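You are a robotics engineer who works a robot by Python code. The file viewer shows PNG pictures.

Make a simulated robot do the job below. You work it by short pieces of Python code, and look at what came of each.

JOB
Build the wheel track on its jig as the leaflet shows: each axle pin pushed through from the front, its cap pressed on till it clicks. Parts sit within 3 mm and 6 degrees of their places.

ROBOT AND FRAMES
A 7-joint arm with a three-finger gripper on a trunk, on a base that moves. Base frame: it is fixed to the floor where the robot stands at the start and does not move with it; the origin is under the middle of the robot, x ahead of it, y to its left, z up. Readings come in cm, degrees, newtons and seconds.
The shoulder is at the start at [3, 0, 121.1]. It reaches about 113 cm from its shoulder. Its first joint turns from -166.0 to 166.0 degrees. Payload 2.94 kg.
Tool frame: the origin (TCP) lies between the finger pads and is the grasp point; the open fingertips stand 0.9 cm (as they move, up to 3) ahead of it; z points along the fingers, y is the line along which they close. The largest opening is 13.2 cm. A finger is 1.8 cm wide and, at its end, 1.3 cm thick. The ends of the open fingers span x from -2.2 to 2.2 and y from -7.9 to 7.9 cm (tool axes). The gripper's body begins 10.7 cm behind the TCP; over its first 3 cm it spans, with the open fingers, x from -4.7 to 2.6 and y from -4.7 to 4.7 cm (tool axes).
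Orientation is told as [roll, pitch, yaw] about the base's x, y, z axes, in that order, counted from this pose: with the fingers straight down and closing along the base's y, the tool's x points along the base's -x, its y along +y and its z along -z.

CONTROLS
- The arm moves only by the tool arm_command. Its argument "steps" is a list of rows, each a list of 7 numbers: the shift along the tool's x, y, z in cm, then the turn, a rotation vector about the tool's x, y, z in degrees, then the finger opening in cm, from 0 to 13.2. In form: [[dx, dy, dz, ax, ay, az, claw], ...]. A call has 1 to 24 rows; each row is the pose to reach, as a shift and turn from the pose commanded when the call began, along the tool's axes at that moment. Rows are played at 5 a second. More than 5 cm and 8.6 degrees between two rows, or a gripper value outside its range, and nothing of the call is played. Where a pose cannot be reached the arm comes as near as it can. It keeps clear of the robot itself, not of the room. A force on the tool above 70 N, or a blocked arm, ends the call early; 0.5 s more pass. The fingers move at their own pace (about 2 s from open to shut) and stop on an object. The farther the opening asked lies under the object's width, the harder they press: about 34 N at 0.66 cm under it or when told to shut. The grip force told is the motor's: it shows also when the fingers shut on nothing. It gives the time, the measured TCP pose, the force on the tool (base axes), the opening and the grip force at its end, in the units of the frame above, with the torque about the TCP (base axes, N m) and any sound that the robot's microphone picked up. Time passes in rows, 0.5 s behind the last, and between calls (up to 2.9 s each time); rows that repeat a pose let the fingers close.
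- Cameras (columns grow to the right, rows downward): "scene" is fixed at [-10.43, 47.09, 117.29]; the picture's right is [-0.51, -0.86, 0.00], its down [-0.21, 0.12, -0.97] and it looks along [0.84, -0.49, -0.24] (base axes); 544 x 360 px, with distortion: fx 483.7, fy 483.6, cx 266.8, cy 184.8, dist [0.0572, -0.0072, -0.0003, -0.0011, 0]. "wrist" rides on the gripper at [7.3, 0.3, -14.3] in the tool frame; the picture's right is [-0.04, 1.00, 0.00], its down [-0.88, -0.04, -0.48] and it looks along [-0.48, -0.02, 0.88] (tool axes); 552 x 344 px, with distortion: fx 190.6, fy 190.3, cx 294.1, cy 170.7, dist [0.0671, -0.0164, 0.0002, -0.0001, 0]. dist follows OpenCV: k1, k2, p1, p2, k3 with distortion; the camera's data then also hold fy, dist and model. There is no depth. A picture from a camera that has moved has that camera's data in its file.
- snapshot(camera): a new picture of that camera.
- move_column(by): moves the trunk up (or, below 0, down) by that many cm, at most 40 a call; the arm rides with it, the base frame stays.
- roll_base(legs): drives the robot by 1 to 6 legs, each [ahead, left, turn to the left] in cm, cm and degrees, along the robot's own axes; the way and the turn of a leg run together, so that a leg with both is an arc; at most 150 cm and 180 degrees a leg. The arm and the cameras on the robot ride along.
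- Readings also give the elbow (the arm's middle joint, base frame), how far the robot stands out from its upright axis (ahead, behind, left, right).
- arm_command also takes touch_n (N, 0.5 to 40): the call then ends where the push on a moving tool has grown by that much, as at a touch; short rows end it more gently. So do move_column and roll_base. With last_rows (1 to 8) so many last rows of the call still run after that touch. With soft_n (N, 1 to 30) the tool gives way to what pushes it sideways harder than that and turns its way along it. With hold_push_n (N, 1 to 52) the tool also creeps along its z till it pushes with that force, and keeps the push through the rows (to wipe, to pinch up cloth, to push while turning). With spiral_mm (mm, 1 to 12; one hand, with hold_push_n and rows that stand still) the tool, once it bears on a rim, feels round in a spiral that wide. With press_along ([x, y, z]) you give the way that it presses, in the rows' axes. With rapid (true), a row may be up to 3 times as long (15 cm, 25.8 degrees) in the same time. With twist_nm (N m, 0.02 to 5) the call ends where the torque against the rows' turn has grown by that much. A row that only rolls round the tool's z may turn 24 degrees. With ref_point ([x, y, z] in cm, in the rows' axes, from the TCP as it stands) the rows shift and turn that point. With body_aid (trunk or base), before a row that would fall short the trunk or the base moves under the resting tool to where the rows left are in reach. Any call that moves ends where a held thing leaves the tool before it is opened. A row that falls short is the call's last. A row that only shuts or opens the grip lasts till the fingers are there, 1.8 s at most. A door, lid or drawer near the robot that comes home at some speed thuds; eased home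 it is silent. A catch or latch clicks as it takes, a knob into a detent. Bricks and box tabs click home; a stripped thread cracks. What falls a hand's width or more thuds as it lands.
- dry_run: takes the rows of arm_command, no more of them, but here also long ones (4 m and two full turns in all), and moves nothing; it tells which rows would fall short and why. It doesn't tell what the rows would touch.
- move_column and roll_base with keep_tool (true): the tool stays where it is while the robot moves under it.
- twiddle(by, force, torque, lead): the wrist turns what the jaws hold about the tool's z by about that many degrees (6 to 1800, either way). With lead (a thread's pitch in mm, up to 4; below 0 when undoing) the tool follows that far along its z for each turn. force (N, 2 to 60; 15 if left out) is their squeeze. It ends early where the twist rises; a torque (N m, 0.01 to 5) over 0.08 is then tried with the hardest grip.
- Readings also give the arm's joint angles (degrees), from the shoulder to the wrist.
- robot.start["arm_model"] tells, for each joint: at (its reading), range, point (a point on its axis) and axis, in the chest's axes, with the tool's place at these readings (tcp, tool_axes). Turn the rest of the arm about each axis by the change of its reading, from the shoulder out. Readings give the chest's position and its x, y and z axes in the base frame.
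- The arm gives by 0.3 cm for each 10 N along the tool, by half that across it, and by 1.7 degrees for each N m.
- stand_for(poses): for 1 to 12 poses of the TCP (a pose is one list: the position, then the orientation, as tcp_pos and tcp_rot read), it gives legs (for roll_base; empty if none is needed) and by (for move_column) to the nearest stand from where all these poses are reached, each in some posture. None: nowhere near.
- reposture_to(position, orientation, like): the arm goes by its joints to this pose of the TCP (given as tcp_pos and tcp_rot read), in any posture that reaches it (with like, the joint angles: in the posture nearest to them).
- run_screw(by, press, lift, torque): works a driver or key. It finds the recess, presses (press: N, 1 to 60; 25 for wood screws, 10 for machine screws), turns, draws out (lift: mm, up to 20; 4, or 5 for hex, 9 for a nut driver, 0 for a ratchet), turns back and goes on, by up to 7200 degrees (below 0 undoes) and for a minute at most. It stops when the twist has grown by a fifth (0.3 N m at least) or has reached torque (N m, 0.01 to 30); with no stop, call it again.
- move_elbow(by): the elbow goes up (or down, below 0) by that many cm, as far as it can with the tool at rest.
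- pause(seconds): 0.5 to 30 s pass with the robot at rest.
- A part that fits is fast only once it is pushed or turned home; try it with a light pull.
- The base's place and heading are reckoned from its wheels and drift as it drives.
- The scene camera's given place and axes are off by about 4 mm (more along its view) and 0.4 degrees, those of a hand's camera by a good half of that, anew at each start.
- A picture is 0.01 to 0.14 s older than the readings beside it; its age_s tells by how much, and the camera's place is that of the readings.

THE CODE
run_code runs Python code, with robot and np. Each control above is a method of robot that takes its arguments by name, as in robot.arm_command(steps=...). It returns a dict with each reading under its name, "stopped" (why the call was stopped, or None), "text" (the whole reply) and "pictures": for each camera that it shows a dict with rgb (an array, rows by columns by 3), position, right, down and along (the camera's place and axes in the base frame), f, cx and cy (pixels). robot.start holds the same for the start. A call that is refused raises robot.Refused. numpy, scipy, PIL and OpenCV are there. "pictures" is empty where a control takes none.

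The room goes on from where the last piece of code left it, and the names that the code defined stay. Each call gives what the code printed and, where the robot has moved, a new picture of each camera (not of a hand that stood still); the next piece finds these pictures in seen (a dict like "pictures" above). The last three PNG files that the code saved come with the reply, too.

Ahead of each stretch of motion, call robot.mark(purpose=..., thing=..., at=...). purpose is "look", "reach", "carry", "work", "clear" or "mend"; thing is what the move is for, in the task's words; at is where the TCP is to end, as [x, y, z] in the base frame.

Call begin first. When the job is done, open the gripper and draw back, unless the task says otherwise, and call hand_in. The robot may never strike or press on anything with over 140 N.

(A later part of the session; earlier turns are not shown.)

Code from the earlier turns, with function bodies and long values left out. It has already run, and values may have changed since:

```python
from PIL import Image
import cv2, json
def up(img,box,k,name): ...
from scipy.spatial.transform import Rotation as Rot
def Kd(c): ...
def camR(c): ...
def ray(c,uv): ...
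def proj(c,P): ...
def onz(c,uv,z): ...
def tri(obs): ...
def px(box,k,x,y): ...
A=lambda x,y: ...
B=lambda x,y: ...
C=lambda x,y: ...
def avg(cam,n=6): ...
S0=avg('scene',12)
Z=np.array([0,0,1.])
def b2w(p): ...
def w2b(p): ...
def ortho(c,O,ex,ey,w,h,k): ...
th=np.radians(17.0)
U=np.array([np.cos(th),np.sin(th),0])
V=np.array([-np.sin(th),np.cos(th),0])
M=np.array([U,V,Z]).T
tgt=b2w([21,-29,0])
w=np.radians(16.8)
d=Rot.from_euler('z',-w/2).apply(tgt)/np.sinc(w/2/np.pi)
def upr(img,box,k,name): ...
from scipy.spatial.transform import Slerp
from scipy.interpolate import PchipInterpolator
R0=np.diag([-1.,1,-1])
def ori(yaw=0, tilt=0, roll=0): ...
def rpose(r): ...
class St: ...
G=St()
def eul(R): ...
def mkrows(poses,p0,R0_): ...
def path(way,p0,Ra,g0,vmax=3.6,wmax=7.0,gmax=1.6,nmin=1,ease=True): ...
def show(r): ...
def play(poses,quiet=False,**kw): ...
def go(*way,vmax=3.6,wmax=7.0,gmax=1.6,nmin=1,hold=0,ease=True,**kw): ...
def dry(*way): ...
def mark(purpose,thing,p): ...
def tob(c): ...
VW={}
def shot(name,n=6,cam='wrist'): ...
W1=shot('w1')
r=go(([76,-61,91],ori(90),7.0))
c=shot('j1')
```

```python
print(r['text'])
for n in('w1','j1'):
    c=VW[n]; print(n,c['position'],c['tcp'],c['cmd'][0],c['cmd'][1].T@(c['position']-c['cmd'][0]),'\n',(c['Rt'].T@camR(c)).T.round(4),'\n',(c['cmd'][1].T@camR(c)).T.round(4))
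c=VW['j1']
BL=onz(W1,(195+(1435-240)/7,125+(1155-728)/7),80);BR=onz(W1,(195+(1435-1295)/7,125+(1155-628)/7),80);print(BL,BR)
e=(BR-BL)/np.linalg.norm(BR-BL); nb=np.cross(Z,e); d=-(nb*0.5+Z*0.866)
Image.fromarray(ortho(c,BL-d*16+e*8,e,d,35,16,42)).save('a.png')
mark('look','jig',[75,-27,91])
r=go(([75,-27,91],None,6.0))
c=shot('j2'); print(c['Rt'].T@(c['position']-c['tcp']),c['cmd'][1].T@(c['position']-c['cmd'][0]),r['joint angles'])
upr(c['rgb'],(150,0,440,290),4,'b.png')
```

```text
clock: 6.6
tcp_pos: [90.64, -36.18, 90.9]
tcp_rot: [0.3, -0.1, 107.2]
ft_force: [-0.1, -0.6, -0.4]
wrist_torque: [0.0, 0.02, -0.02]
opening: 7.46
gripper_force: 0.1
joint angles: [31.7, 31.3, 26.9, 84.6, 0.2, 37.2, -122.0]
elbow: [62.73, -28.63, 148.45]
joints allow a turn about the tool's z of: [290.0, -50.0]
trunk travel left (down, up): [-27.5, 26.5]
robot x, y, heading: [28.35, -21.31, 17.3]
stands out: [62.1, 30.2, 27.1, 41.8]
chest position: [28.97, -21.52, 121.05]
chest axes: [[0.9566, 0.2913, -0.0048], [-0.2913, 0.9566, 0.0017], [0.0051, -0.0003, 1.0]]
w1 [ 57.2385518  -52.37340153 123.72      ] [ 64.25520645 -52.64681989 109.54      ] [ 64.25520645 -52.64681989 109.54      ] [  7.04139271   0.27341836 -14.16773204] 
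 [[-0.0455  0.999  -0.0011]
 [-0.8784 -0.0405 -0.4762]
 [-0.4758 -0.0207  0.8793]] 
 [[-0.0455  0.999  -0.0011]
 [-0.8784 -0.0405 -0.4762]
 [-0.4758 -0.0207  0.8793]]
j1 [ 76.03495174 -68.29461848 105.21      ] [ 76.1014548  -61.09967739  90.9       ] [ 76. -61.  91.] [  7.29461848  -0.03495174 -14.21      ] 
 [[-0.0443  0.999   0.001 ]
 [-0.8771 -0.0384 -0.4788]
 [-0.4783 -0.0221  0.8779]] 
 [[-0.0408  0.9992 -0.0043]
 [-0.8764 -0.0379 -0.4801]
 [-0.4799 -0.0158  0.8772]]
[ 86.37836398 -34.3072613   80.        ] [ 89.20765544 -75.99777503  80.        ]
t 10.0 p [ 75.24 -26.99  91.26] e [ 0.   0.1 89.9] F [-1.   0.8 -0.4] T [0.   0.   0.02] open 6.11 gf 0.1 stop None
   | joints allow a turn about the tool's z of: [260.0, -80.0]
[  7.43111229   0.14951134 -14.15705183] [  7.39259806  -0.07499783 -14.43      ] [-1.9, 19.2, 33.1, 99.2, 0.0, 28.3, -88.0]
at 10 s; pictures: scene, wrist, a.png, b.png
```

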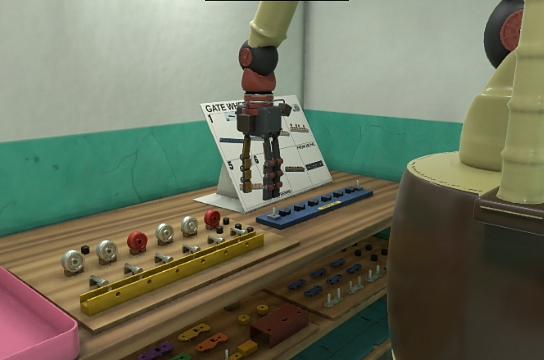

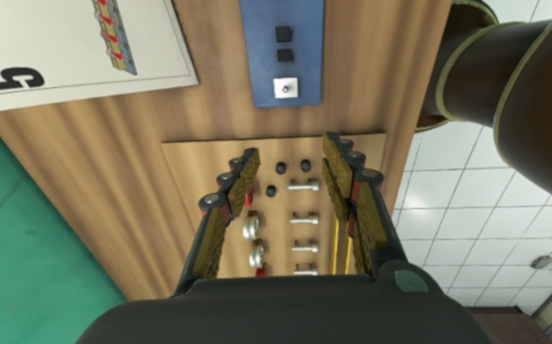

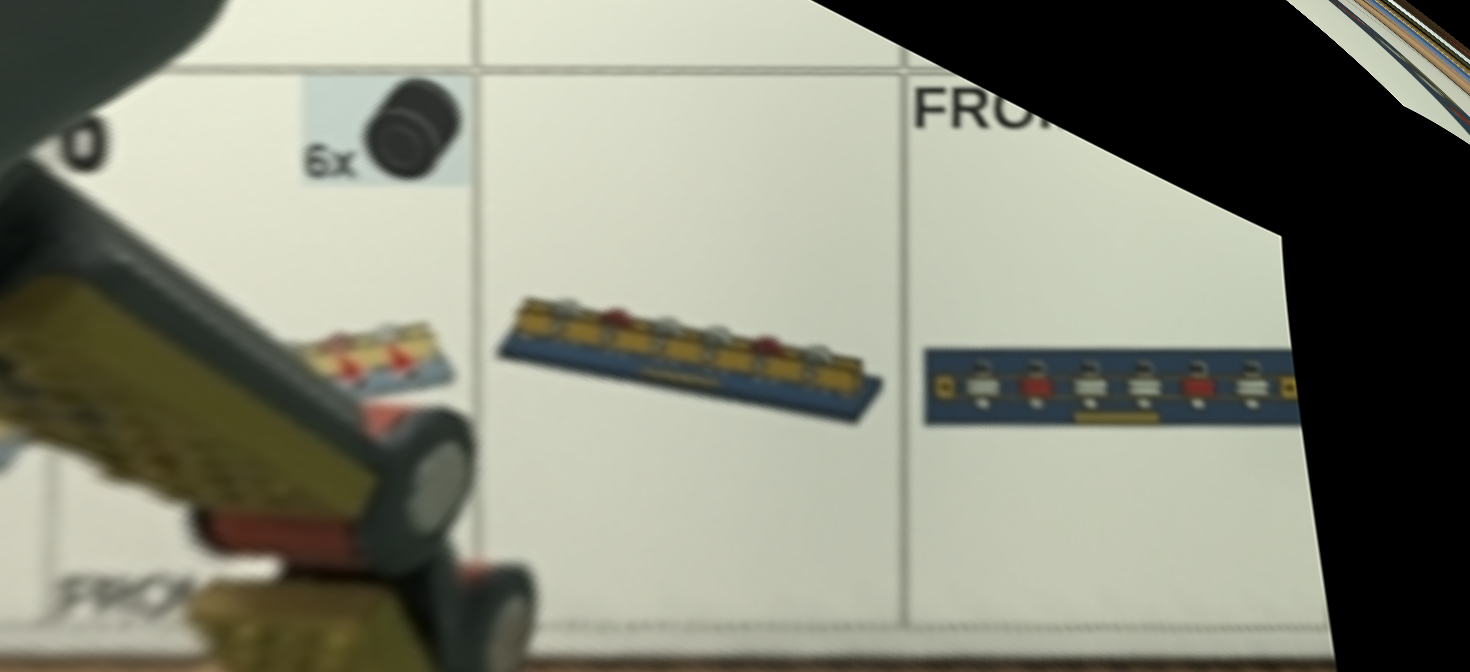

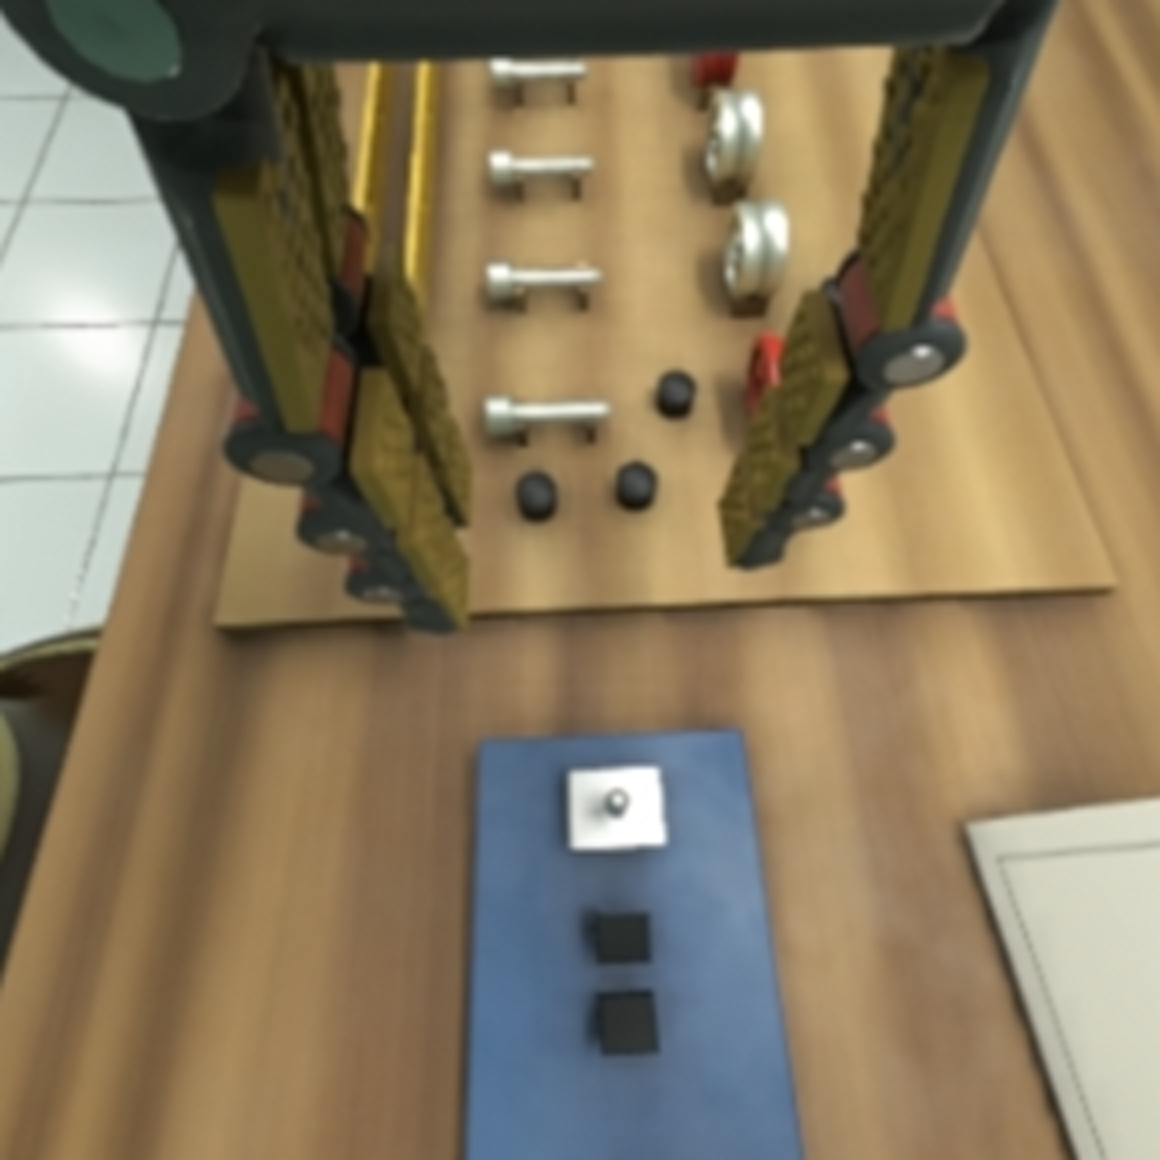

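```python
mark('reach','channel',[68.3,-1,88])
r=go(([68.5,-13,90],None,5.5))
c=shot('c1'); upr(c['rgb'],(150,0,440,290),4,'a.png')
r=go(([68.3,-1,88],None,5.5))
c=shot('c2'); upr(c['rgb'],(150,0,440,290),4,'b.png')
for n in('c1','c2'):
    c=VW[n];print(c['Rt'].T@(c['position']-c['tcp']),c['cmd'][1].T@(c['position']-c['cmd'][0]),c['q'])
```

```text
t 11.6 p [ 68.68 -13.02  90.17] e [ 0.   0.1 89.7] F [-0.2 -0.2 -0.2] T [-0.01  0.01  0.01] open 5.51 gf 0.1 stop None
   | joints allow a turn about the tool's z of: [240.0, -100.0]
t 13.1 p [68.62 -1.   88.13] e [ 0.1  0.  89.7] F [-0.  -0.1 -0.3] T [-0.03 -0.03  0.03] open 5.51 gf 0.1 stop None
   | joints allow a turn about the tool's z of: [230.0, -110.0]
[  7.28227204   0.20411273 -14.2173117 ] [  7.27658333   0.05769606 -14.4       ] [-19.3, 16.0, 35.8, 104.0, 0.0, 24.0, -70.5]
[  7.28235073   0.21562649 -14.27964541] [  7.27648756  -0.08843874 -14.41      ] [-31.8, 23.0, 34.2, 95.9, 0.1, 26.6, -58.2]
at 13 s; pictures: scene, wrist, a.png, b.png
```

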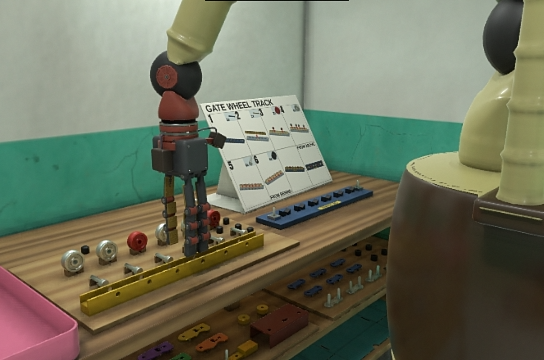

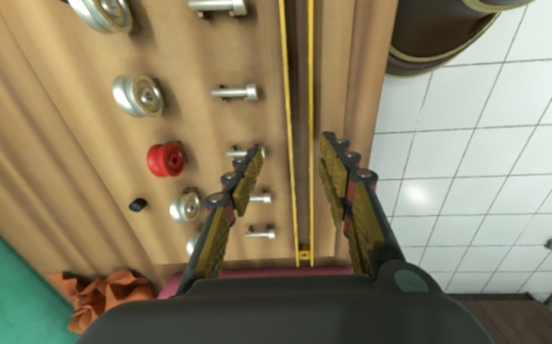

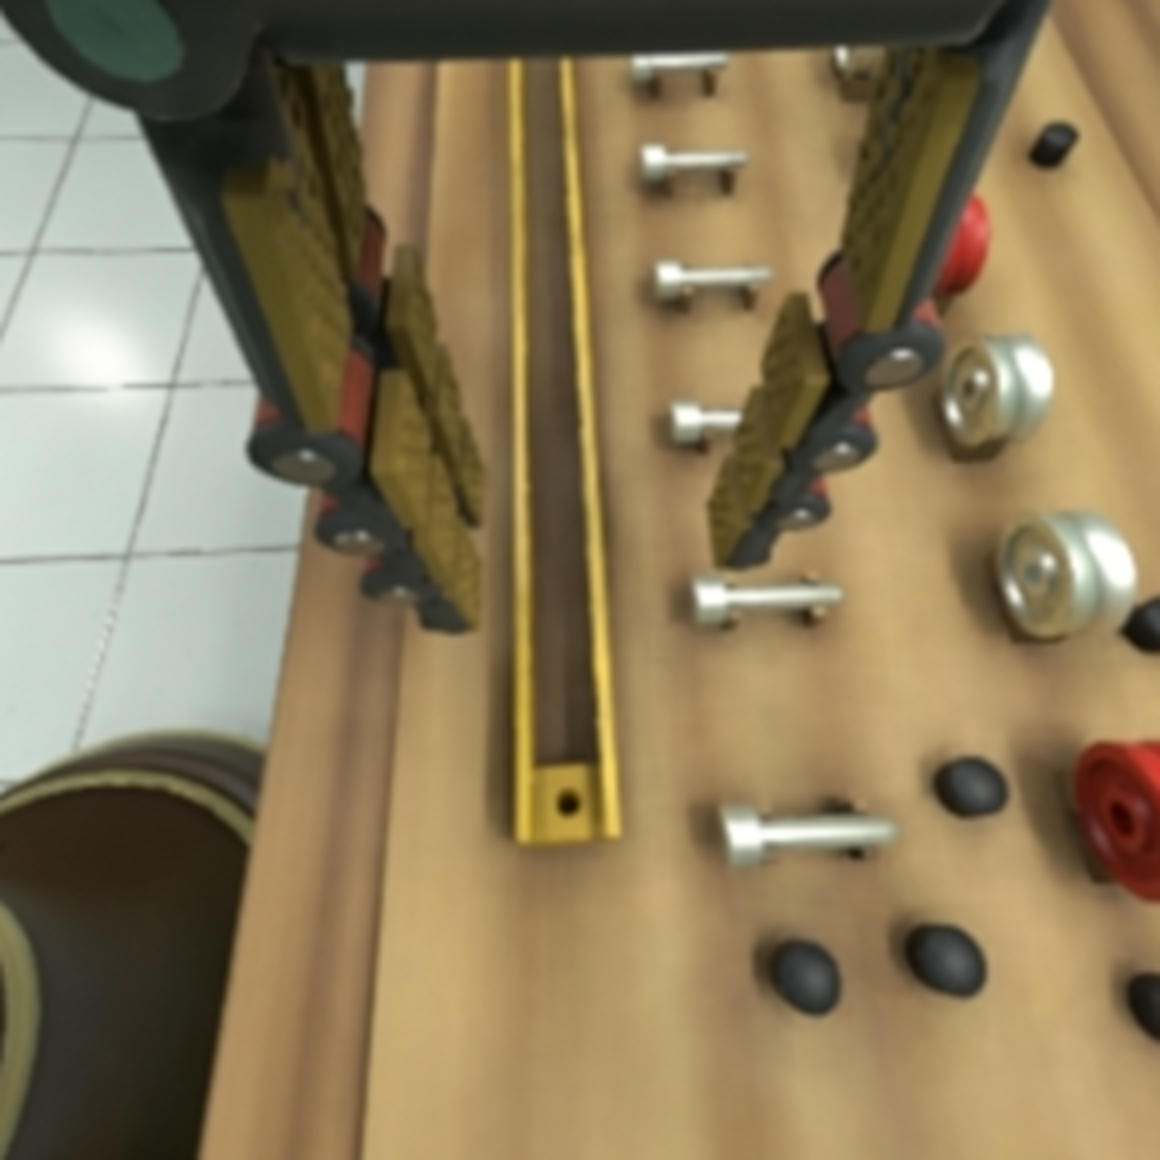

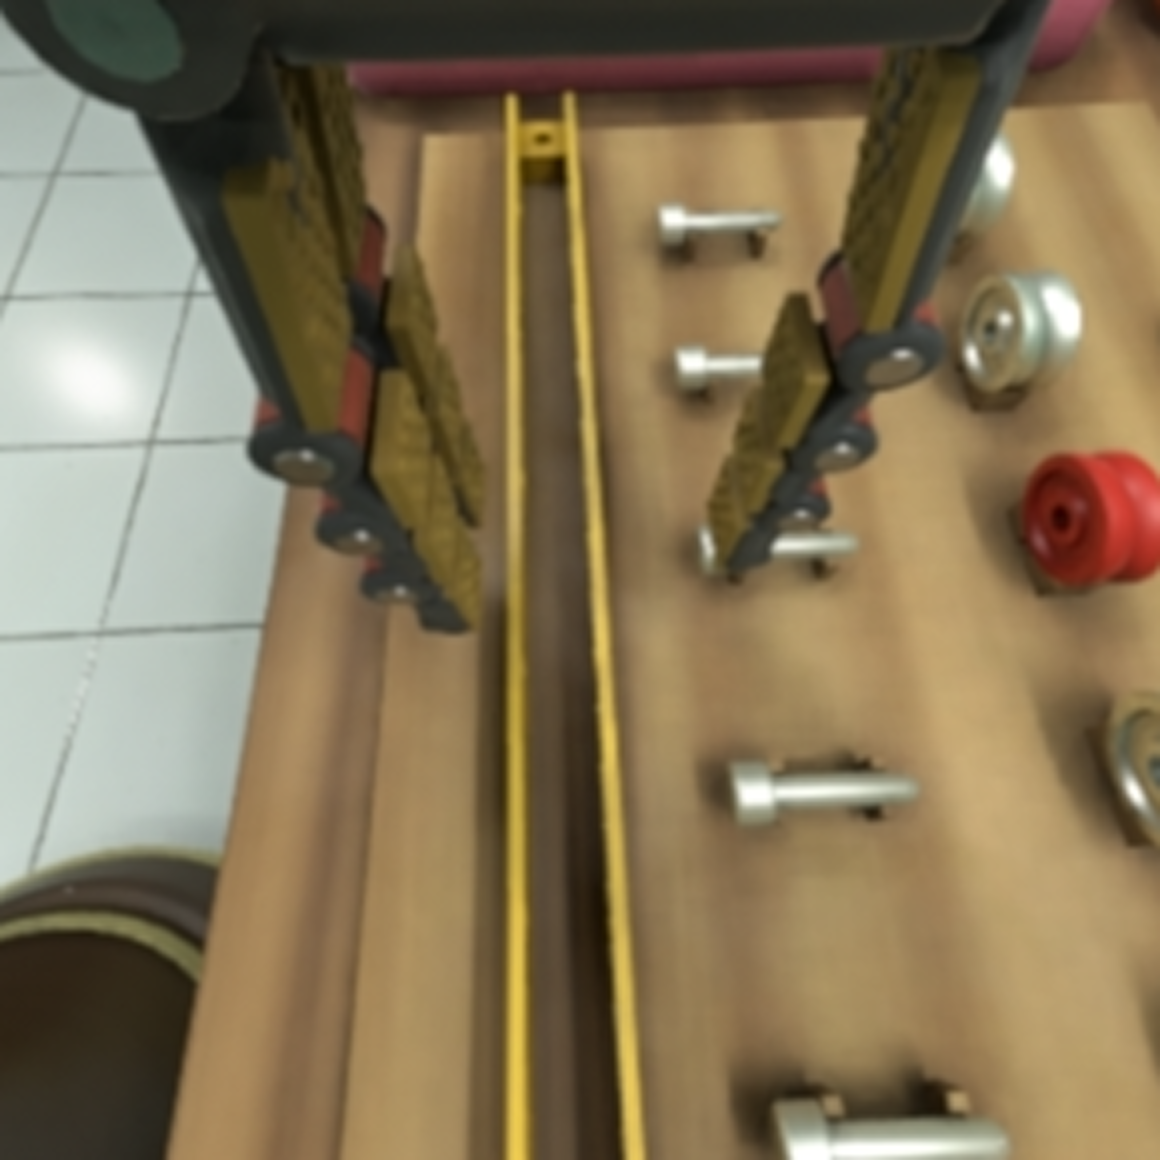

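```python
from PIL import ImageDraw
def zoom(c,box,k,name=None,pts=(),segs=(),gain=1.0,gamma=1.0,grid=10,rot=False):
    img=c['rgb'] if isinstance(c,dict) else c
    x0,y0,x1,y1=[int(v) for v in box]
    pad=60; im=cv2.copyMakeBorder(img,pad,pad,pad,pad,cv2.BORDER_CONSTANT)
    a=cv2.resize(im[y0+pad:y1+pad,x0+pad:x1+pad],None,fx=k,fy=k,interpolation=cv2.INTER_CUBIC).astype(float)
    a=np.clip(255*(np.clip(a*gain,0,255)/255)**gamma,0,255).astype(np.uint8)
    I=Image.fromarray(a);D=ImageDraw.Draw(I)
    f=lambda p:((p[0]-x0+.5)*k-.5,(p[1]-y0+.5)*k-.5)
    if grid:
        for x in range(-(-x0//grid)*grid,x1,grid):
            X=f((x,0))[0];D.line([(X,0),(X,8)],fill=(0,255,255));D.text((X+2,8),str(x),fill=(0,255,255))
        for y in range(-(-y0//grid)*grid,y1,grid):
            Y=f((0,y))[1];D.line([(0,Y),(8,Y)],fill=(0,255,255));D.text((10,Y-5),str(y),fill=(0,255,255))
    for p in pts:
        X,Y=f(p);D.ellipse([X-1.5,Y-1.5,X+1.5,Y+1.5],fill=(255,0,255))
    for sg in segs:
        col=(0,255,0)
        if isinstance(sg,tuple): sg,col=sg
        D.line([f(p) for p in sg],fill=col,width=1)
    if name: I.save(name)
    return np.array(I)
def save(name,*ims,ax=1):
    h=max(i.shape[1-ax] for i in ims)
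    ims=[np.pad(i,((0,h-i.shape[0]),(0,4),(0,0)) if ax==1 else ((0,4),(0,h-i.shape[1]),(0,0))) for i in ims]
    Image.fromarray(np.concatenate(ims,ax)).save(name)
save('a.png',zoom(VW['c1'],(235,125,355,185),12,gamma=.7),zoom(VW['j1'],(235,125,355,185),12,gamma=.7),ax=0)
save('b.png',zoom(VW['w1'],(170,130,230,200),12,gamma=.7),zoom(VW['w1'],(355,130,415,200),12,gamma=.7))
save('c.png',zoom(VW['c1'],(150,25,320,110),8,gamma=.7),zoom(VW['c2'],(150,0,320,110),8,gamma=.8),ax=0)
```

```text
at 13 s; pictures: a.png, b.png, c.png
```

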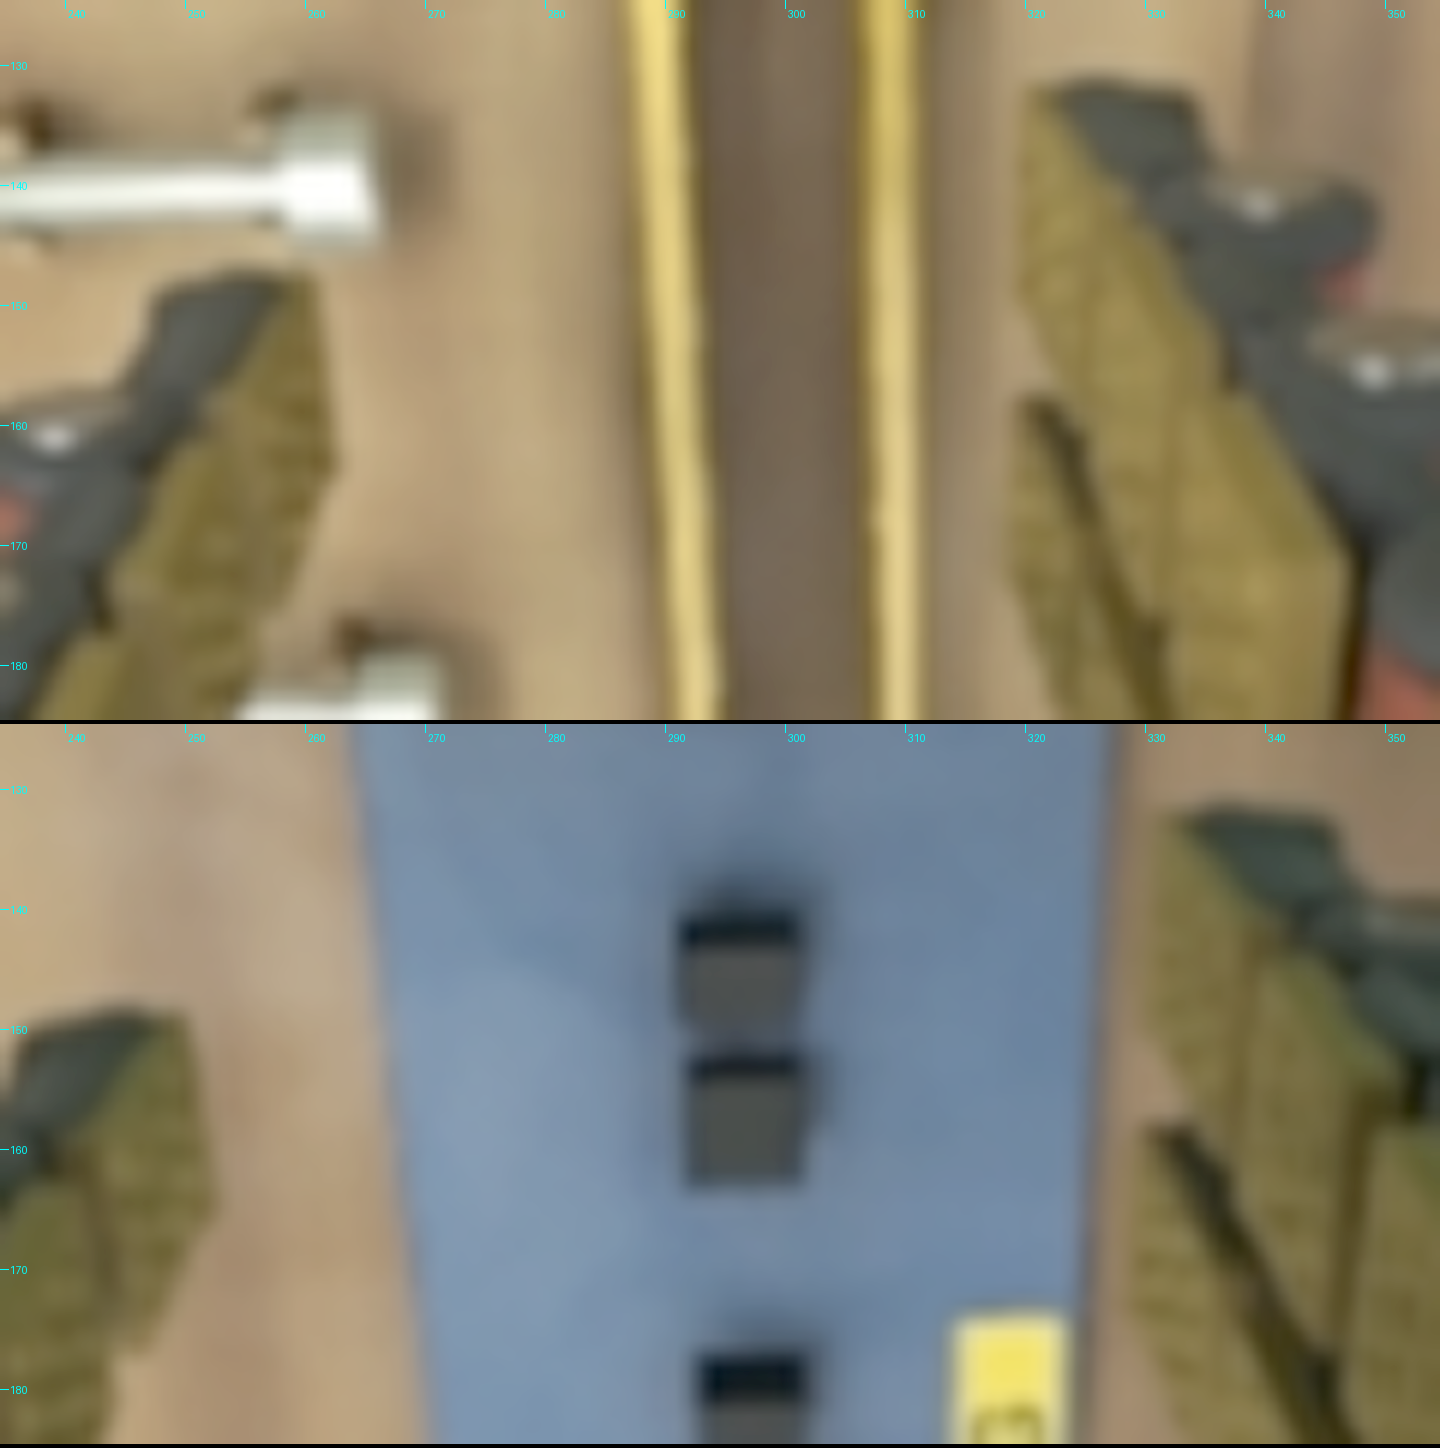

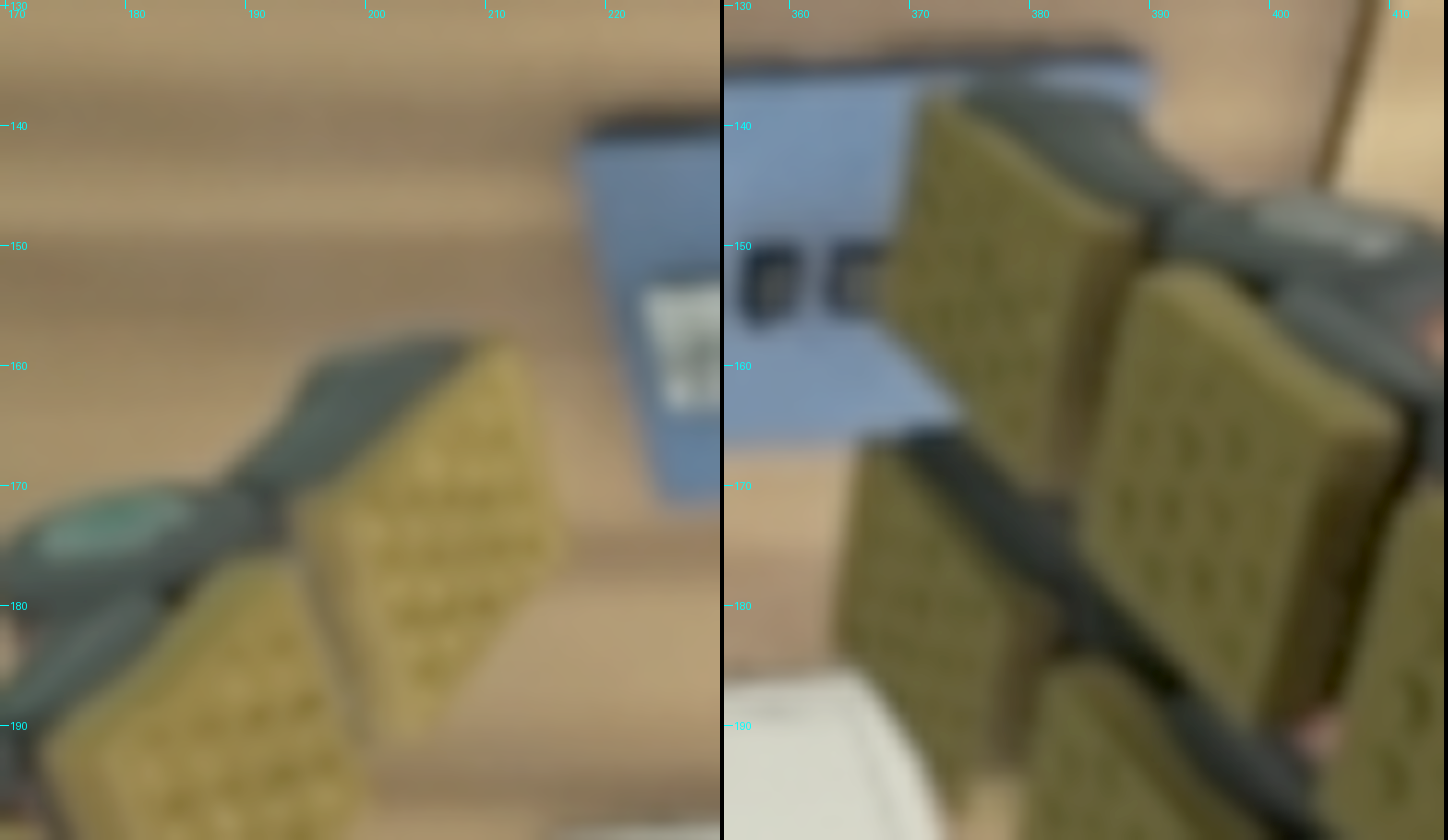

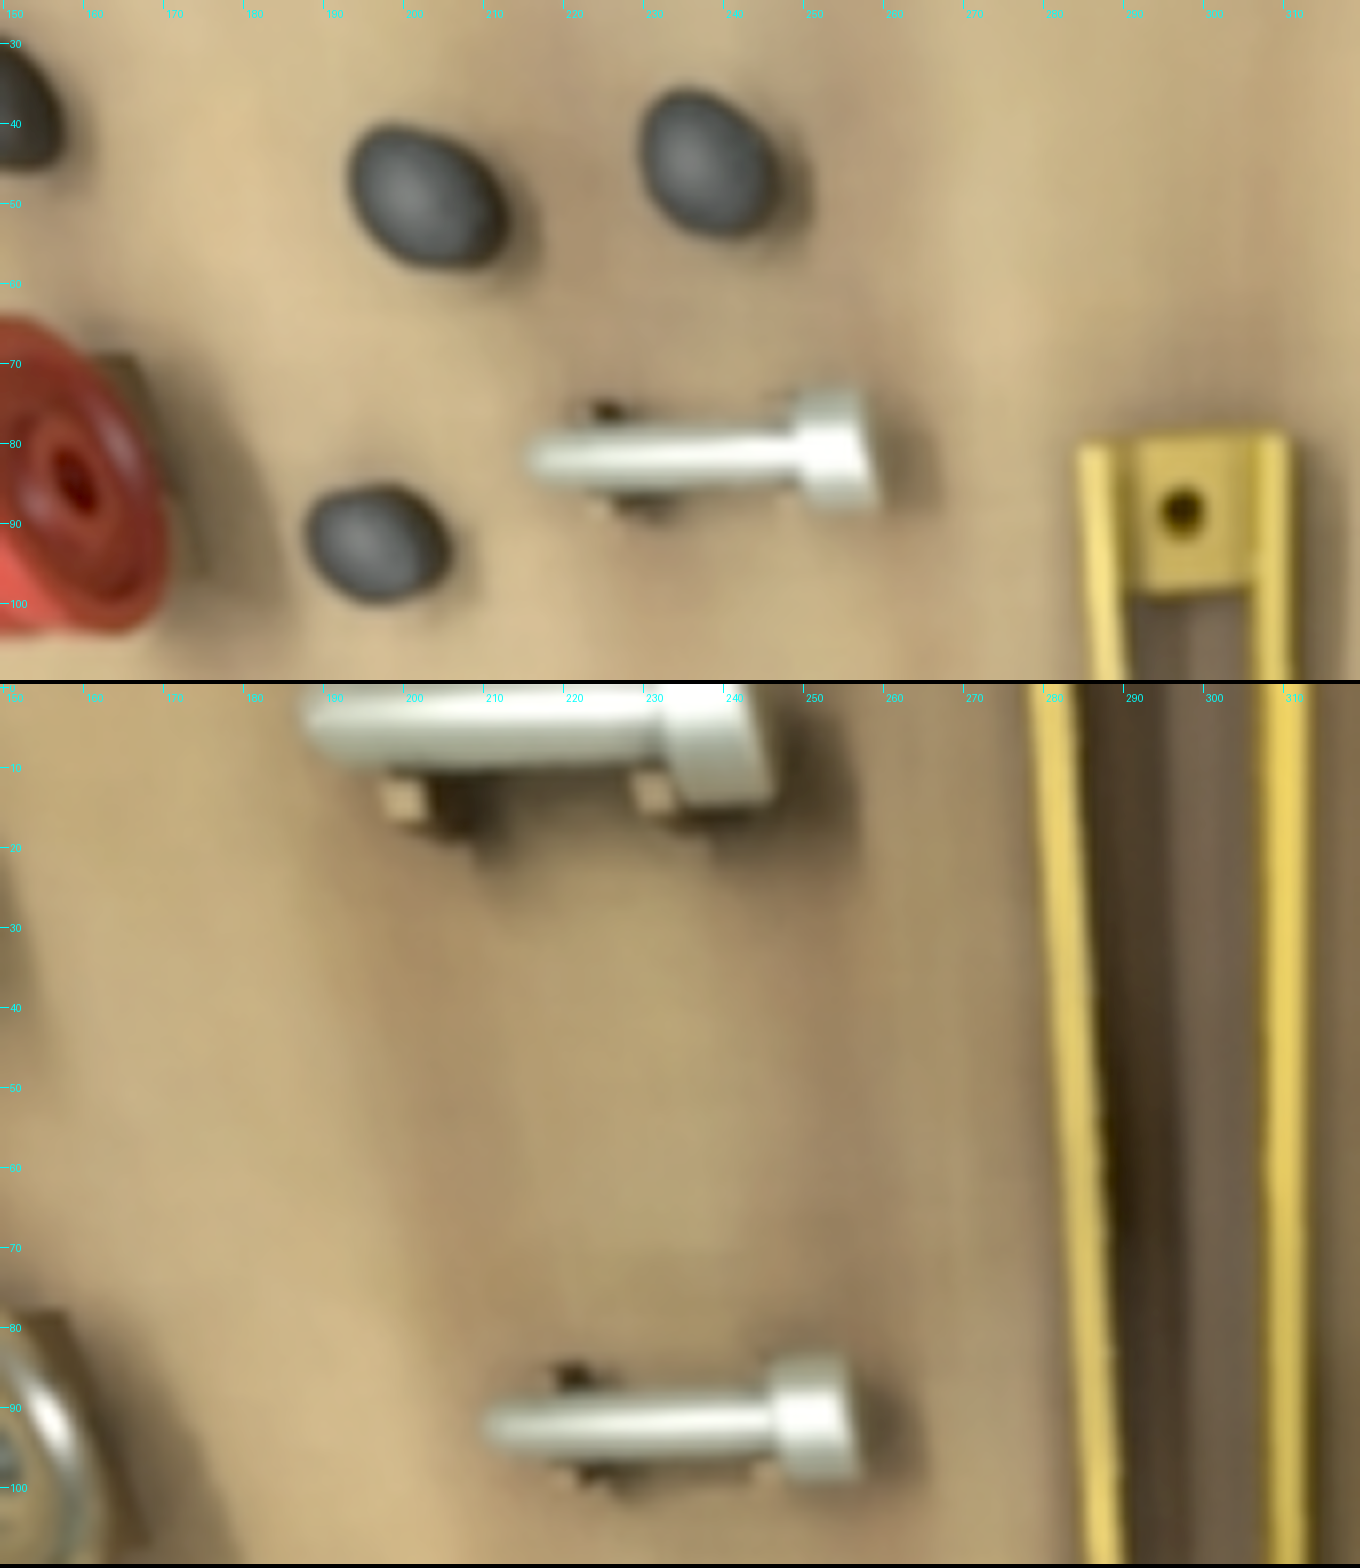

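```python
from scipy.optimize import least_squares
Rm=Rot.from_matrix(np.array([VW[n]['Rt'].T@camR(VW[n]) for n in('w1','j1','j2','c1','c2')])).mean().as_matrix()
print(Rm.T.round(4))
def mkcam(base,p,R):
    c=dict(base); c['position']=np.array(p,float); c['right'],c['down'],c['along']=R.T; return c
FP={13.2:[(212.3,157.5),(217,175.8),(371,137.3),(367.3,156),(366.2,166),(363.6,183)],
 5.5:[(260.8,147.2),(262.6,163.8),(320,131.7),(319.3,149.5),(319.3,157.6),(318.5,172.5)],
 7.0:[(250,148.7),(252.6,165.2),(331,132.2),(329.8,150.3),(329.8,158.3),(328.8,173.5)]}
def tips(g,z,a=.9,b=2.2,c_=.4): return np.array([[a,-g/2,z],[-a,-g/2,z],[b,g/2,z],[c_,g/2,z],[-c_,g/2,z],[-b,g/2,z]])
def f(x):
    c=mkcam(W1,x[:3],Rot.from_rotvec(x[8:11],degrees=True).as_matrix()@Rm); o=[]
    for g,z,ga in((13.2,.9,13.2),(5.5,x[3],5.5),(7.0,x[4],x[11])): o+=list((proj(c,tips(ga,z,*x[5:8]))-FP[g]).ravel()/.3)
    return np.r_[o,(x[5:8]-[.9,2.2,.4])/.05,x[8:11]/.25]
so=least_squares(f,[7.3,.3,-14.3,3,3,.9,2.2,.4,0,0,0,7]);print(so.x.round(3),np.round(so.fun*.3,1))
R4=lambda x,y:(150+(1160-x-.5)/4-.5,(1160-y-.5)/4-.5)
R7=lambda x,y:(195+(1435-x-.5)/7-.5,125+(1155-y-.5)/7-.5)
R8=lambda x,y:(400+(1216-x-.5)/8-.5,80+(1040-y-.5)/8-.5)
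for n,o in {'jigRF':[('w1',R7(1274,1037)),('j1',R4(435,984))],'jigRB':[('w1',R7(1227,826)),('j1',R4(740,970))],
 'jigLF':[('w1',R7(66,1080)),('j2',R4(479,742))],'trayFR':[('w1',R8(1058,947)),('j2',R4(218,626))],
 'cap1':[('w1',R8(1003,545)),('j2',R4(536,496)),('c1',R4(805,977))],'cap2':[('w1',R8(1030,432)),('j2',R4(636,485)),('c1',R4(946,960))],
 'cap3':[('j2',R4(676,394)),('c1',R4(971,787))],'tip6':[('j2',R4(611,409)),('c1',R4(899,830)),('w1',R8(905,452))],
 'tip4':[('j2',R4(594,163)),('c2',R4(919,789))],'tip3':[('j2',R4(587,68)),('c1',R4(774,273)),('c2',R4(858,543))],'tip1':[('c1',R4(728,61)),('c2',R4(783,217))],
 'hole':[('w1',R8(758,748)),('c1',R4(568,804))],'chRB':[('w1',R8(778,688)),('c1',R4(622,837))]}.items():
    P,e=tri([(VW[a],b) for a,b in o]);print(n,P.round(2),e)
```

```text
[[-4.350e-02  9.991e-01 -2.000e-04]
 [-8.782e-01 -3.830e-02 -4.768e-01]
 [-4.764e-01 -2.060e-02  8.790e-01]]
[  7.445   0.653 -13.999   2.947   2.698   0.881   2.148   0.437   0.025
  -0.113  -0.137   7.485] [-0.4  0.1 -0.1 -0.2 -0.2 -0.1  0.3  0.6 -0.  -0.2 -0.1 -0.6  0.3 -0.
  0.7  0.  -0.4  0.1 -0.1 -0.2 -0.3  0.1  0.1  0.5  0.  -0.2  0.2  0.1
  0.1 -0.1  0.3 -0.4 -0.2  0.1 -0.   0.3 -0.1 -0.3  0.2  0.  -0.1 -0.2]
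jigRF [ 71.82 -70.34  81.22] [array([1.9, 0.9]), array([ 2.9, -4.6])]
jigRB [ 79.5  -70.29  82.  ] [array([1.7, 1.3]), array([ 3.1, -4.4])]
jigLF [ 72.2  -30.43  80.13] [array([ 1.3, -0.7]), array([-1.4, -2. ])]
trayFR [ 63.18 -26.11  79.66] [array([ 1.8, -0.6]), array([-0.9, -2.1])]
cap1 [ 74.05 -22.3   80.8 ] [array([ 1.7, -0.1]), array([-0.5, -2.3]), array([-0.1,  0.5])]
cap2 [ 77.67 -22.04  80.78] [array([1.7, 0.1]), array([-0.5, -2.5]), array([0.3, 0.6])]
cap3 [ 79.36 -18.13  81.34] [array([ 0.3, -0.2]), array([-0.4,  0.3])]
tip6 [ 76.95 -19.14  81.45] [array([-0.6, -2.3]), array([0.8, 0.2]), array([1.9, 0.3])]
tip4 [76.81 -6.33 82.09] [array([ 0.6, -0.4]), array([-1.2,  0.4])]
tip3 [76.84  0.21 82.04] [array([ 0.5, -0.3]), array([-0. , -0.1]), array([-0.9,  0.5])]
tip1 [76.9  13.5  81.71] [array([-0.1,  0.1]), array([ 0.2, -0.1])]
hole [ 68.36 -18.23  81.18] [array([ 0.7, -0.9]), array([-1.6, -0.6])]
chRB [ 69.67 -19.14  82.33] [array([ 0.4, -0.5]), array([-1.1, -0.3])]
at 13 s; pictures: none, as the robot has not moved
```

```python
pm0=np.array([7.25,0.22,-14.25])
def rv(v): return Rot.from_rotvec(v,degrees=True).as_matrix()
def toolpose(c):
    Rc=camR(c)@Rm.T; R=Rot.from_matrix(np.array([Rc,Rc,c['Rt']])).mean().as_matrix()
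    p=c['position']-Rc@pm0
    return (2*p+c['tcp'])/3,R
def fastproj(c,pos,R,P):
    Q=(np.atleast_2d(P)-pos)@R; x=Q[:,0]/Q[:,2];y=Q[:,1]/Q[:,2];r2=x*x+y*y;k1,k2,p1,p2,k3=c['dist']
    q=1+k1*r2+k2*r2*r2
    return np.c_[c['f']*(x*q+2*p1*x*y+p2*(r2+2*x*x))+c['cx'],c['fy']*(y*q+p1*(r2+2*y*y)+2*p2*x*y)+c['cy']]
class D(dict):
    __getattr__=dict.__getitem__
PAR=D();PRI={}
def par(n,v,sig=10.):
    PAR[n]=np.array(v,float) if np.ndim(v) else float(v); PRI[n]=(np.array(v,float),np.array(sig,float))
par('hp',[0,0,0],.3);par('hr',[0,0,0],.27)
par('s_p',[0,0,0],1.);par('s_r',[0,0,0],.6)
def addview(n): 
    VW[n]['tp']=toolpose(VW[n]); par(n+'_p',[0,0,0],.06);par(n+'_r',[0,0,0],.1)
def tpose(m,n):
    p,R=VW[n]['tp']; return p+m[n+'_p'],rv(m[n+'_r'])@R
def cpose(m,n):
    if n[0]=='s': return VW[n]['position']+m.s_p,rv(m.s_r)@camR(VW[n])
    p,R=tpose(m,n); return p+R@(pm0+m.hp),R@rv(m.hr)@Rm
def cam(n,m=None):
    return mkcam(VW[n],*cpose(m or PAR,n))
for n in('w1','j1','j2','c1','c2'): addview(n)
def fr(o,yaw):
    R=rv([0,0,yaw]); return lambda *p: np.array(o)+R@np.array(p,float)
par('J',[76.2,-50.5,80.6]);par('Jy',0);par('jl',19.8);par('jf',4.7);par('jb',3.5);par('D',17.5);par('pad',[1.3,1.1,.6]);par('ph',2.8)
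par('Cc',[68,-.5,82.5]);par('Cy',0);par('cl',18.5);par('cw',1.3);par('ci',.95);par('eb',[1.4,2.])
par('tray',[62.7,-26.2,79.8]);par('Ty',0);par('tw',26);par('tl',46.5)
Jf=lambda m,*p:fr(m.J,m.Jy)(*p); Cf=lambda m,*p:fr(m.Cc,m.Cy)(*p); Tf=lambda m,*p:fr(m.tray,m.Ty)(*p)
OB=[]
def ob(f,*obs,sig=.35):
    for n,uv in obs: OB.append((n,f,np.array(uv,float),sig))
def free(name,*obs,sig=.45):
    par(name,tri([(cam(a),b) for a,b in obs])[0],5.); ob(lambda m:m[name],*obs,sig=sig)
ob(lambda m:Jf(m,-m.jf,-m.jl,0),('w1',R7(1274,1037)),('j1',R4(435,984)),('s1',A(1098,635)))
ob(lambda m:Jf(m,m.jb,-m.jl,0),('w1',R7(1227,826)),('j1',R4(740,970)))
ob(lambda m:Jf(m,-m.jf,m.jl,0),('w1',R7(66,1080)),('j2',R4(479,742)),('s1',A(548,843)))
ob(lambda m:Jf(m,m.jb,m.jl,0),('j2',R4(743,730)),('s1',A(398,797)))
for a,b,p1,p2 in[(-1,1,(533,841),(568,770)),(1,1,(632,838),(660,767)),(1,-1,(637,928),(667,846)),(-1,-1,(535,932),(571,850))]:
    ob(lambda m,a=a,b=b:Jf(m,a*m.pad[0],-m.D+b*m.pad[1],m.pad[2]),('j1',R4(*p1)))
    ob(lambda m,a=a,b=b:Jf(m,a*m.pad[0],m.D+b*m.pad[1],m.pad[2]),('j2',R4(*p2)))
ob(lambda m:Jf(m,0,-m.D,m.ph),('j1',R4(583,881)),('s1',A(1007,571)),sig=.7)
ob(lambda m:Jf(m,0,m.D,m.ph),('j2',R4(618,800)),('s1',A(503,735)),sig=.7)
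ob(lambda m:Tf(m,0,0,0),('w1',R8(1058,947)),('j2',R4(218,626)),('s1',B(1248,260)))
ob(lambda m:Tf(m,m.tw,0,0),('j2',R4(1117,588)))
ob(lambda m:Tf(m,0,m.tl,0),('c2',R4(423,136)),('s1',B(218,703)))
ob(lambda m:Cf(m,m.cw,-m.cl,0),('w1',R8(778,688)),('c1',R4(622,837)),('s1',B(1028,207)))
ob(lambda m:Cf(m,-m.cw,-m.cl,0),('c1',R4(516,843)),('s1',B(1068,221)))
ob(lambda m:Cf(m,m.cw,m.cl,0),('c2',R4(574,92)),('s1',B(149,530)))
ob(lambda m:Cf(m,-m.cw,m.cl,0),('c2',R4(506,94)),('s1',B(190,554)))
ob(lambda m:Cf(m,0,-m.D,-m.eb[0]),('w1',R8(758,748)),('c1',(297.4,88.3)))
ob(lambda m:Cf(m,0,m.D,-m.eb[0]),('c2',R4(542,139)))
free('cap1',('w1',R8(1003,545)),('j2',R4(536,496)),('c1',R4(805,977)),('s1',B(1001,199)))
free('cap2',('w1',R8(1030,432)),('j2',R4(636,485)),('c1',R4(946,960)),('s1',B(940,184)))
free('cap3',('j2',R4(676,394)),('c1',R4(971,787)),('s1',B(848,198)))
free('cap5',('c1',R4(1054,145)),('w1',R8(183,121)))
free('tip6',('j2',R4(611,409)),('c1',R4(899,830)),('w1',R8(905,452)),sig=.6)
free('tip5',('j2',R4(603,275)),('c1',R4(844,594)),('c2',R4(1008,1141)),('w1',R8(667,460)),sig=.6)
free('tip4',('j2',R4(594,163)),('c2',R4(919,789)),('w1',R8(421,470)),sig=.6)
free('tip3',('j2',R4(587,68)),('c1',R4(774,273)),('c2',R4(858,543)),('w1',R8(176,482)),sig=.6)
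free('tip1',('c1',R4(728,61)),('c2',R4(783,217)),sig=.6)
free('leafBL',('w1',R7(240,728)),('j2',R4(965,825)),('j1',R4(764,85)),('s1',A(330,765)),sig=.7)
par('fz',[2.95,2.7],.3);par('fg',7.46,.1);par('fx',[.9,2.2,.4],.04);par('fz0',.9,.04)
def fres(m):
    o=[]
    for g,z,ga in((13.2,m.fz0,13.2),(5.5,m.fz[0],5.5),(7.0,m.fz[1],m.fg)): o+=list((fastproj(W1,pm0+m.hp,rv(m.hr)@Rm,tips(ga,z,*m.fx))-FP[g]).ravel()/.35)
    return np.array(o)
EXTRA=[fres]
def solve(keys=None,obs=None,extra=None,loss='soft_l1'):
    keys=keys or list(PAR); obs=OB if obs is None else obs; extra=EXTRA if extra is None else extra
    sz=[np.size(PAR[k]) for k in keys]; x0=np.concatenate([np.ravel(PAR[k]) for k in keys])
    def un(x):
        m=D(PAR);i=0
        for k,n in zip(keys,sz): m[k]=x[i:i+n].copy() if np.ndim(PAR[k]) else x[i];i+=n
        return m
    def f(x):
        m=un(x);cp={};o=[np.ravel((m[k]-PRI[k][0])/PRI[k][1]) for k in keys]
        for n,fn,uv,sig in obs:
            if n not in cp: cp[n]=cpose(m,n)
            o.append((fastproj(VW[n],*cp[n],fn(m))[0]-uv)/sig)
        return np.concatenate(o+[e(m) for e in extra])
    so=least_squares(f,x0,loss=loss,f_scale=2.); PAR.update(un(so.x))
    sd=np.sqrt(np.diag(np.linalg.pinv(so.jac.T@so.jac))); return so,un(sd)
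import time;t=time.time()
so,sd=solve();print(time.time()-t,so.cost,len(so.fun))
for k in PAR: print(k,np.round(PAR[k],3),'+-',np.round(sd[k],3))
print([(n,(fastproj(VW[n],*cpose(PAR,n),fn(PAR))[0]-uv).round(1).tolist()) for n,fn,uv,sg in OB])
```

```text
11.31528115272522 41.3355879737836 288
hp [0.152 0.304 0.217] +- [0.042 0.039 0.051]
hr [-0.317  0.067 -0.314] +- [0.109 0.135 0.084]
s_p [-0.504 -0.113  0.433] +- [0.424 0.212 0.439]
s_r [0.398 0.497 0.257] +- [0.118 0.328 0.156]
w1_p [0.02  0.022 0.032] +- [0.054 0.053 0.054]
w1_r [ 0.017 -0.061  0.079] +- [0.091 0.097 0.078]
j1_p [-0.003 -0.019 -0.006] +- [0.052 0.053 0.056]
j1_r [-0.016  0.006 -0.025] +- [0.097 0.098 0.093]
j2_p [-0.077  0.001  0.028] +- [0.044 0.042 0.051]
j2_r [0.007 0.039 0.021] +- [0.094 0.099 0.081]
c1_p [ 0.003  0.028 -0.003] +- [0.043 0.048 0.054]
c1_r [ 0.008  0.    -0.019] +- [0.095 0.097 0.089]
c2_p [ 0.054 -0.031 -0.057] +- [0.053 0.056 0.058]
c2_r [-0.079 -0.028 -0.01 ] +- [0.104 0.1   0.091]
J [ 75.574 -50.345  80.895] +- [0.046 0.046 0.11 ]
Jy -0.029 +- 0.095
jl 19.891 +- 0.037
jf 3.972 +- 0.034
jb 3.976 +- 0.036
D 17.848 +- 0.033
pad [1.319 1.014 0.964] +- [0.025 0.02  0.371]
ph 2.93 +- 0.141
Cc [67.666 -0.511 83.169] +- [0.052 0.078 0.098]
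Cy 0.289 +- 0.116
cl 18.782 +- 0.046
cw 1.279 +- 0.02
ci 0.95 +- 10.0
eb [1.212 2.   ] +- [ 0.063 10.   ]
tray [ 62.808 -26.306  80.456] +- [0.062 0.062 0.107]
Ty 0.246 +- 0.111
tw 29.821 +- 0.122
tl 45.915 +- 0.112
cap1 [ 73.416 -22.385  81.404] +- [0.054 0.06  0.115]
cap2 [ 76.943 -22.117  81.358] +- [0.059 0.062 0.113]
cap3 [ 78.754 -18.264  81.301] +- [0.067 0.07  0.122]
cap5 [88.781  6.284 81.818] +- [0.482 0.699 0.541]
tip6 [ 76.248 -19.302  82.022] +- [0.077 0.079 0.164]
tip5 [ 76.252 -12.876  81.945] +- [0.065 0.063 0.119]
tip4 [76.182 -6.556 82.086] +- [0.079 0.083 0.145]
tip3 [76.168 -0.166 82.081] +- [0.088 0.134 0.18 ]
tip1 [76.206 12.814 81.834] +- [0.227 0.638 0.546]
leafBL [ 85.862 -33.149  80.05 ] +- [0.102 0.09  0.161]
fz [2.96 2.71] +- [0.061 0.061]
fg 7.489 +- 0.033
fx [0.881 2.152 0.432] +- [0.014 0.016 0.015]
fz0 0.897 +- 0.039
[('w1', [-0.4, 0.3]), ('j1', [0.2, 0.2]), ('s1', [0.2, 0.4]), ('w1', [0.3, 0.2]), ('j1', [-0.1, -0.1]), ('w1', [0.1, -0.4]), ('j2', [-0.3, 0.0]), ('s1', [-0.3, -0.2]), ('j2', [0.4, -0.3]), ('s1', [-0.4, -0.2]), ('j1', [-0.3, -0.2]), ('j2', [-0.0, 0.0]), ('j1', [0.1, -0.0]), ('j2', [-0.0, 0.2]), ('j1', [-0.0, 0.1]), ('j2', [-0.0, -0.1]), ('j1', [0.2, 0.0]), ('j2', [0.2, -0.1]), ('j1', [-0.2, -0.3]), ('s1', [-0.0, 0.1]), ('j2', [-0.2, 0.1]), ('s1', [0.4, -0.0]), ('w1', [0.2, 0.3]), ('j2', [0.2, -0.1]), ('s1', [0.0, -0.2]), ('j2', [0.0, 0.1]), ('c2', [-0.3, -0.0]), ('s1', [0.1, 0.3]), ('w1', [-0.3, -0.1]), ('c1', [0.3, -0.1]), ('s1', [-0.8, -0.4]), ('c1', [-0.2, 0.0]), ('s1', [0.3, -0.2]), ('c2', [0.1, -0.1]), ('s1', [-0.2, -0.5]), ('c2', [-0.0, -0.2]), ('s1', [0.2, 0.3]), ('w1', [-0.1, -0.5]), ('c1', [-0.1, 0.3]), ('c2', [-0.1, 0.1]), ('w1', [0.2, 0.1]), ('j2', [0.0, 0.3]), ('c1', [-0.1, -0.2]), ('s1', [0.2, 0.5]), ('w1', [0.1,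 0.1]), ('j2', [0.1, 0.0]), ('c1', [-0.1, 0.0]), ('s1', [0.2, 0.2]), ('j2', [-0.0, 0.1]), ('c1', [-0.0, -0.0]), ('s1', [0.1, 0.2]), ('c1', [0.1, -0.0]), ('w1', [0.0, 0.1]), ('j2', [-0.2, 0.1]), ('c1', [0.3, -0.1]), ('w1', [0.0, 0.4]), ('j2', [0.1, -0.1]), ('c1', [0.3, 0.1]), ('c2', [-0.2, 0.0]), ('w1', [-0.1, 0.1]), ('j2', [0.1, 0.1]), ('c2', [-0.0, 0.0]), ('w1', [-0.1, 0.1]), ('j2', [0.0, -0.0]), ('c1', [0.2, -0.1]), ('c2', [-0.0, 0.1]), ('w1', [0.0, 0.3]), ('c1', [-0.4, 0.1]), ('c2', [0.3, -0.1]), ('w1', [2.3, 0.2]), ('j2', [-0.2, -0.3]), ('j1', [-0.0, -0.2]), ('s1', [0.4, 0.4])]
at 13 s; pictures: none, as the robot has not moved
```

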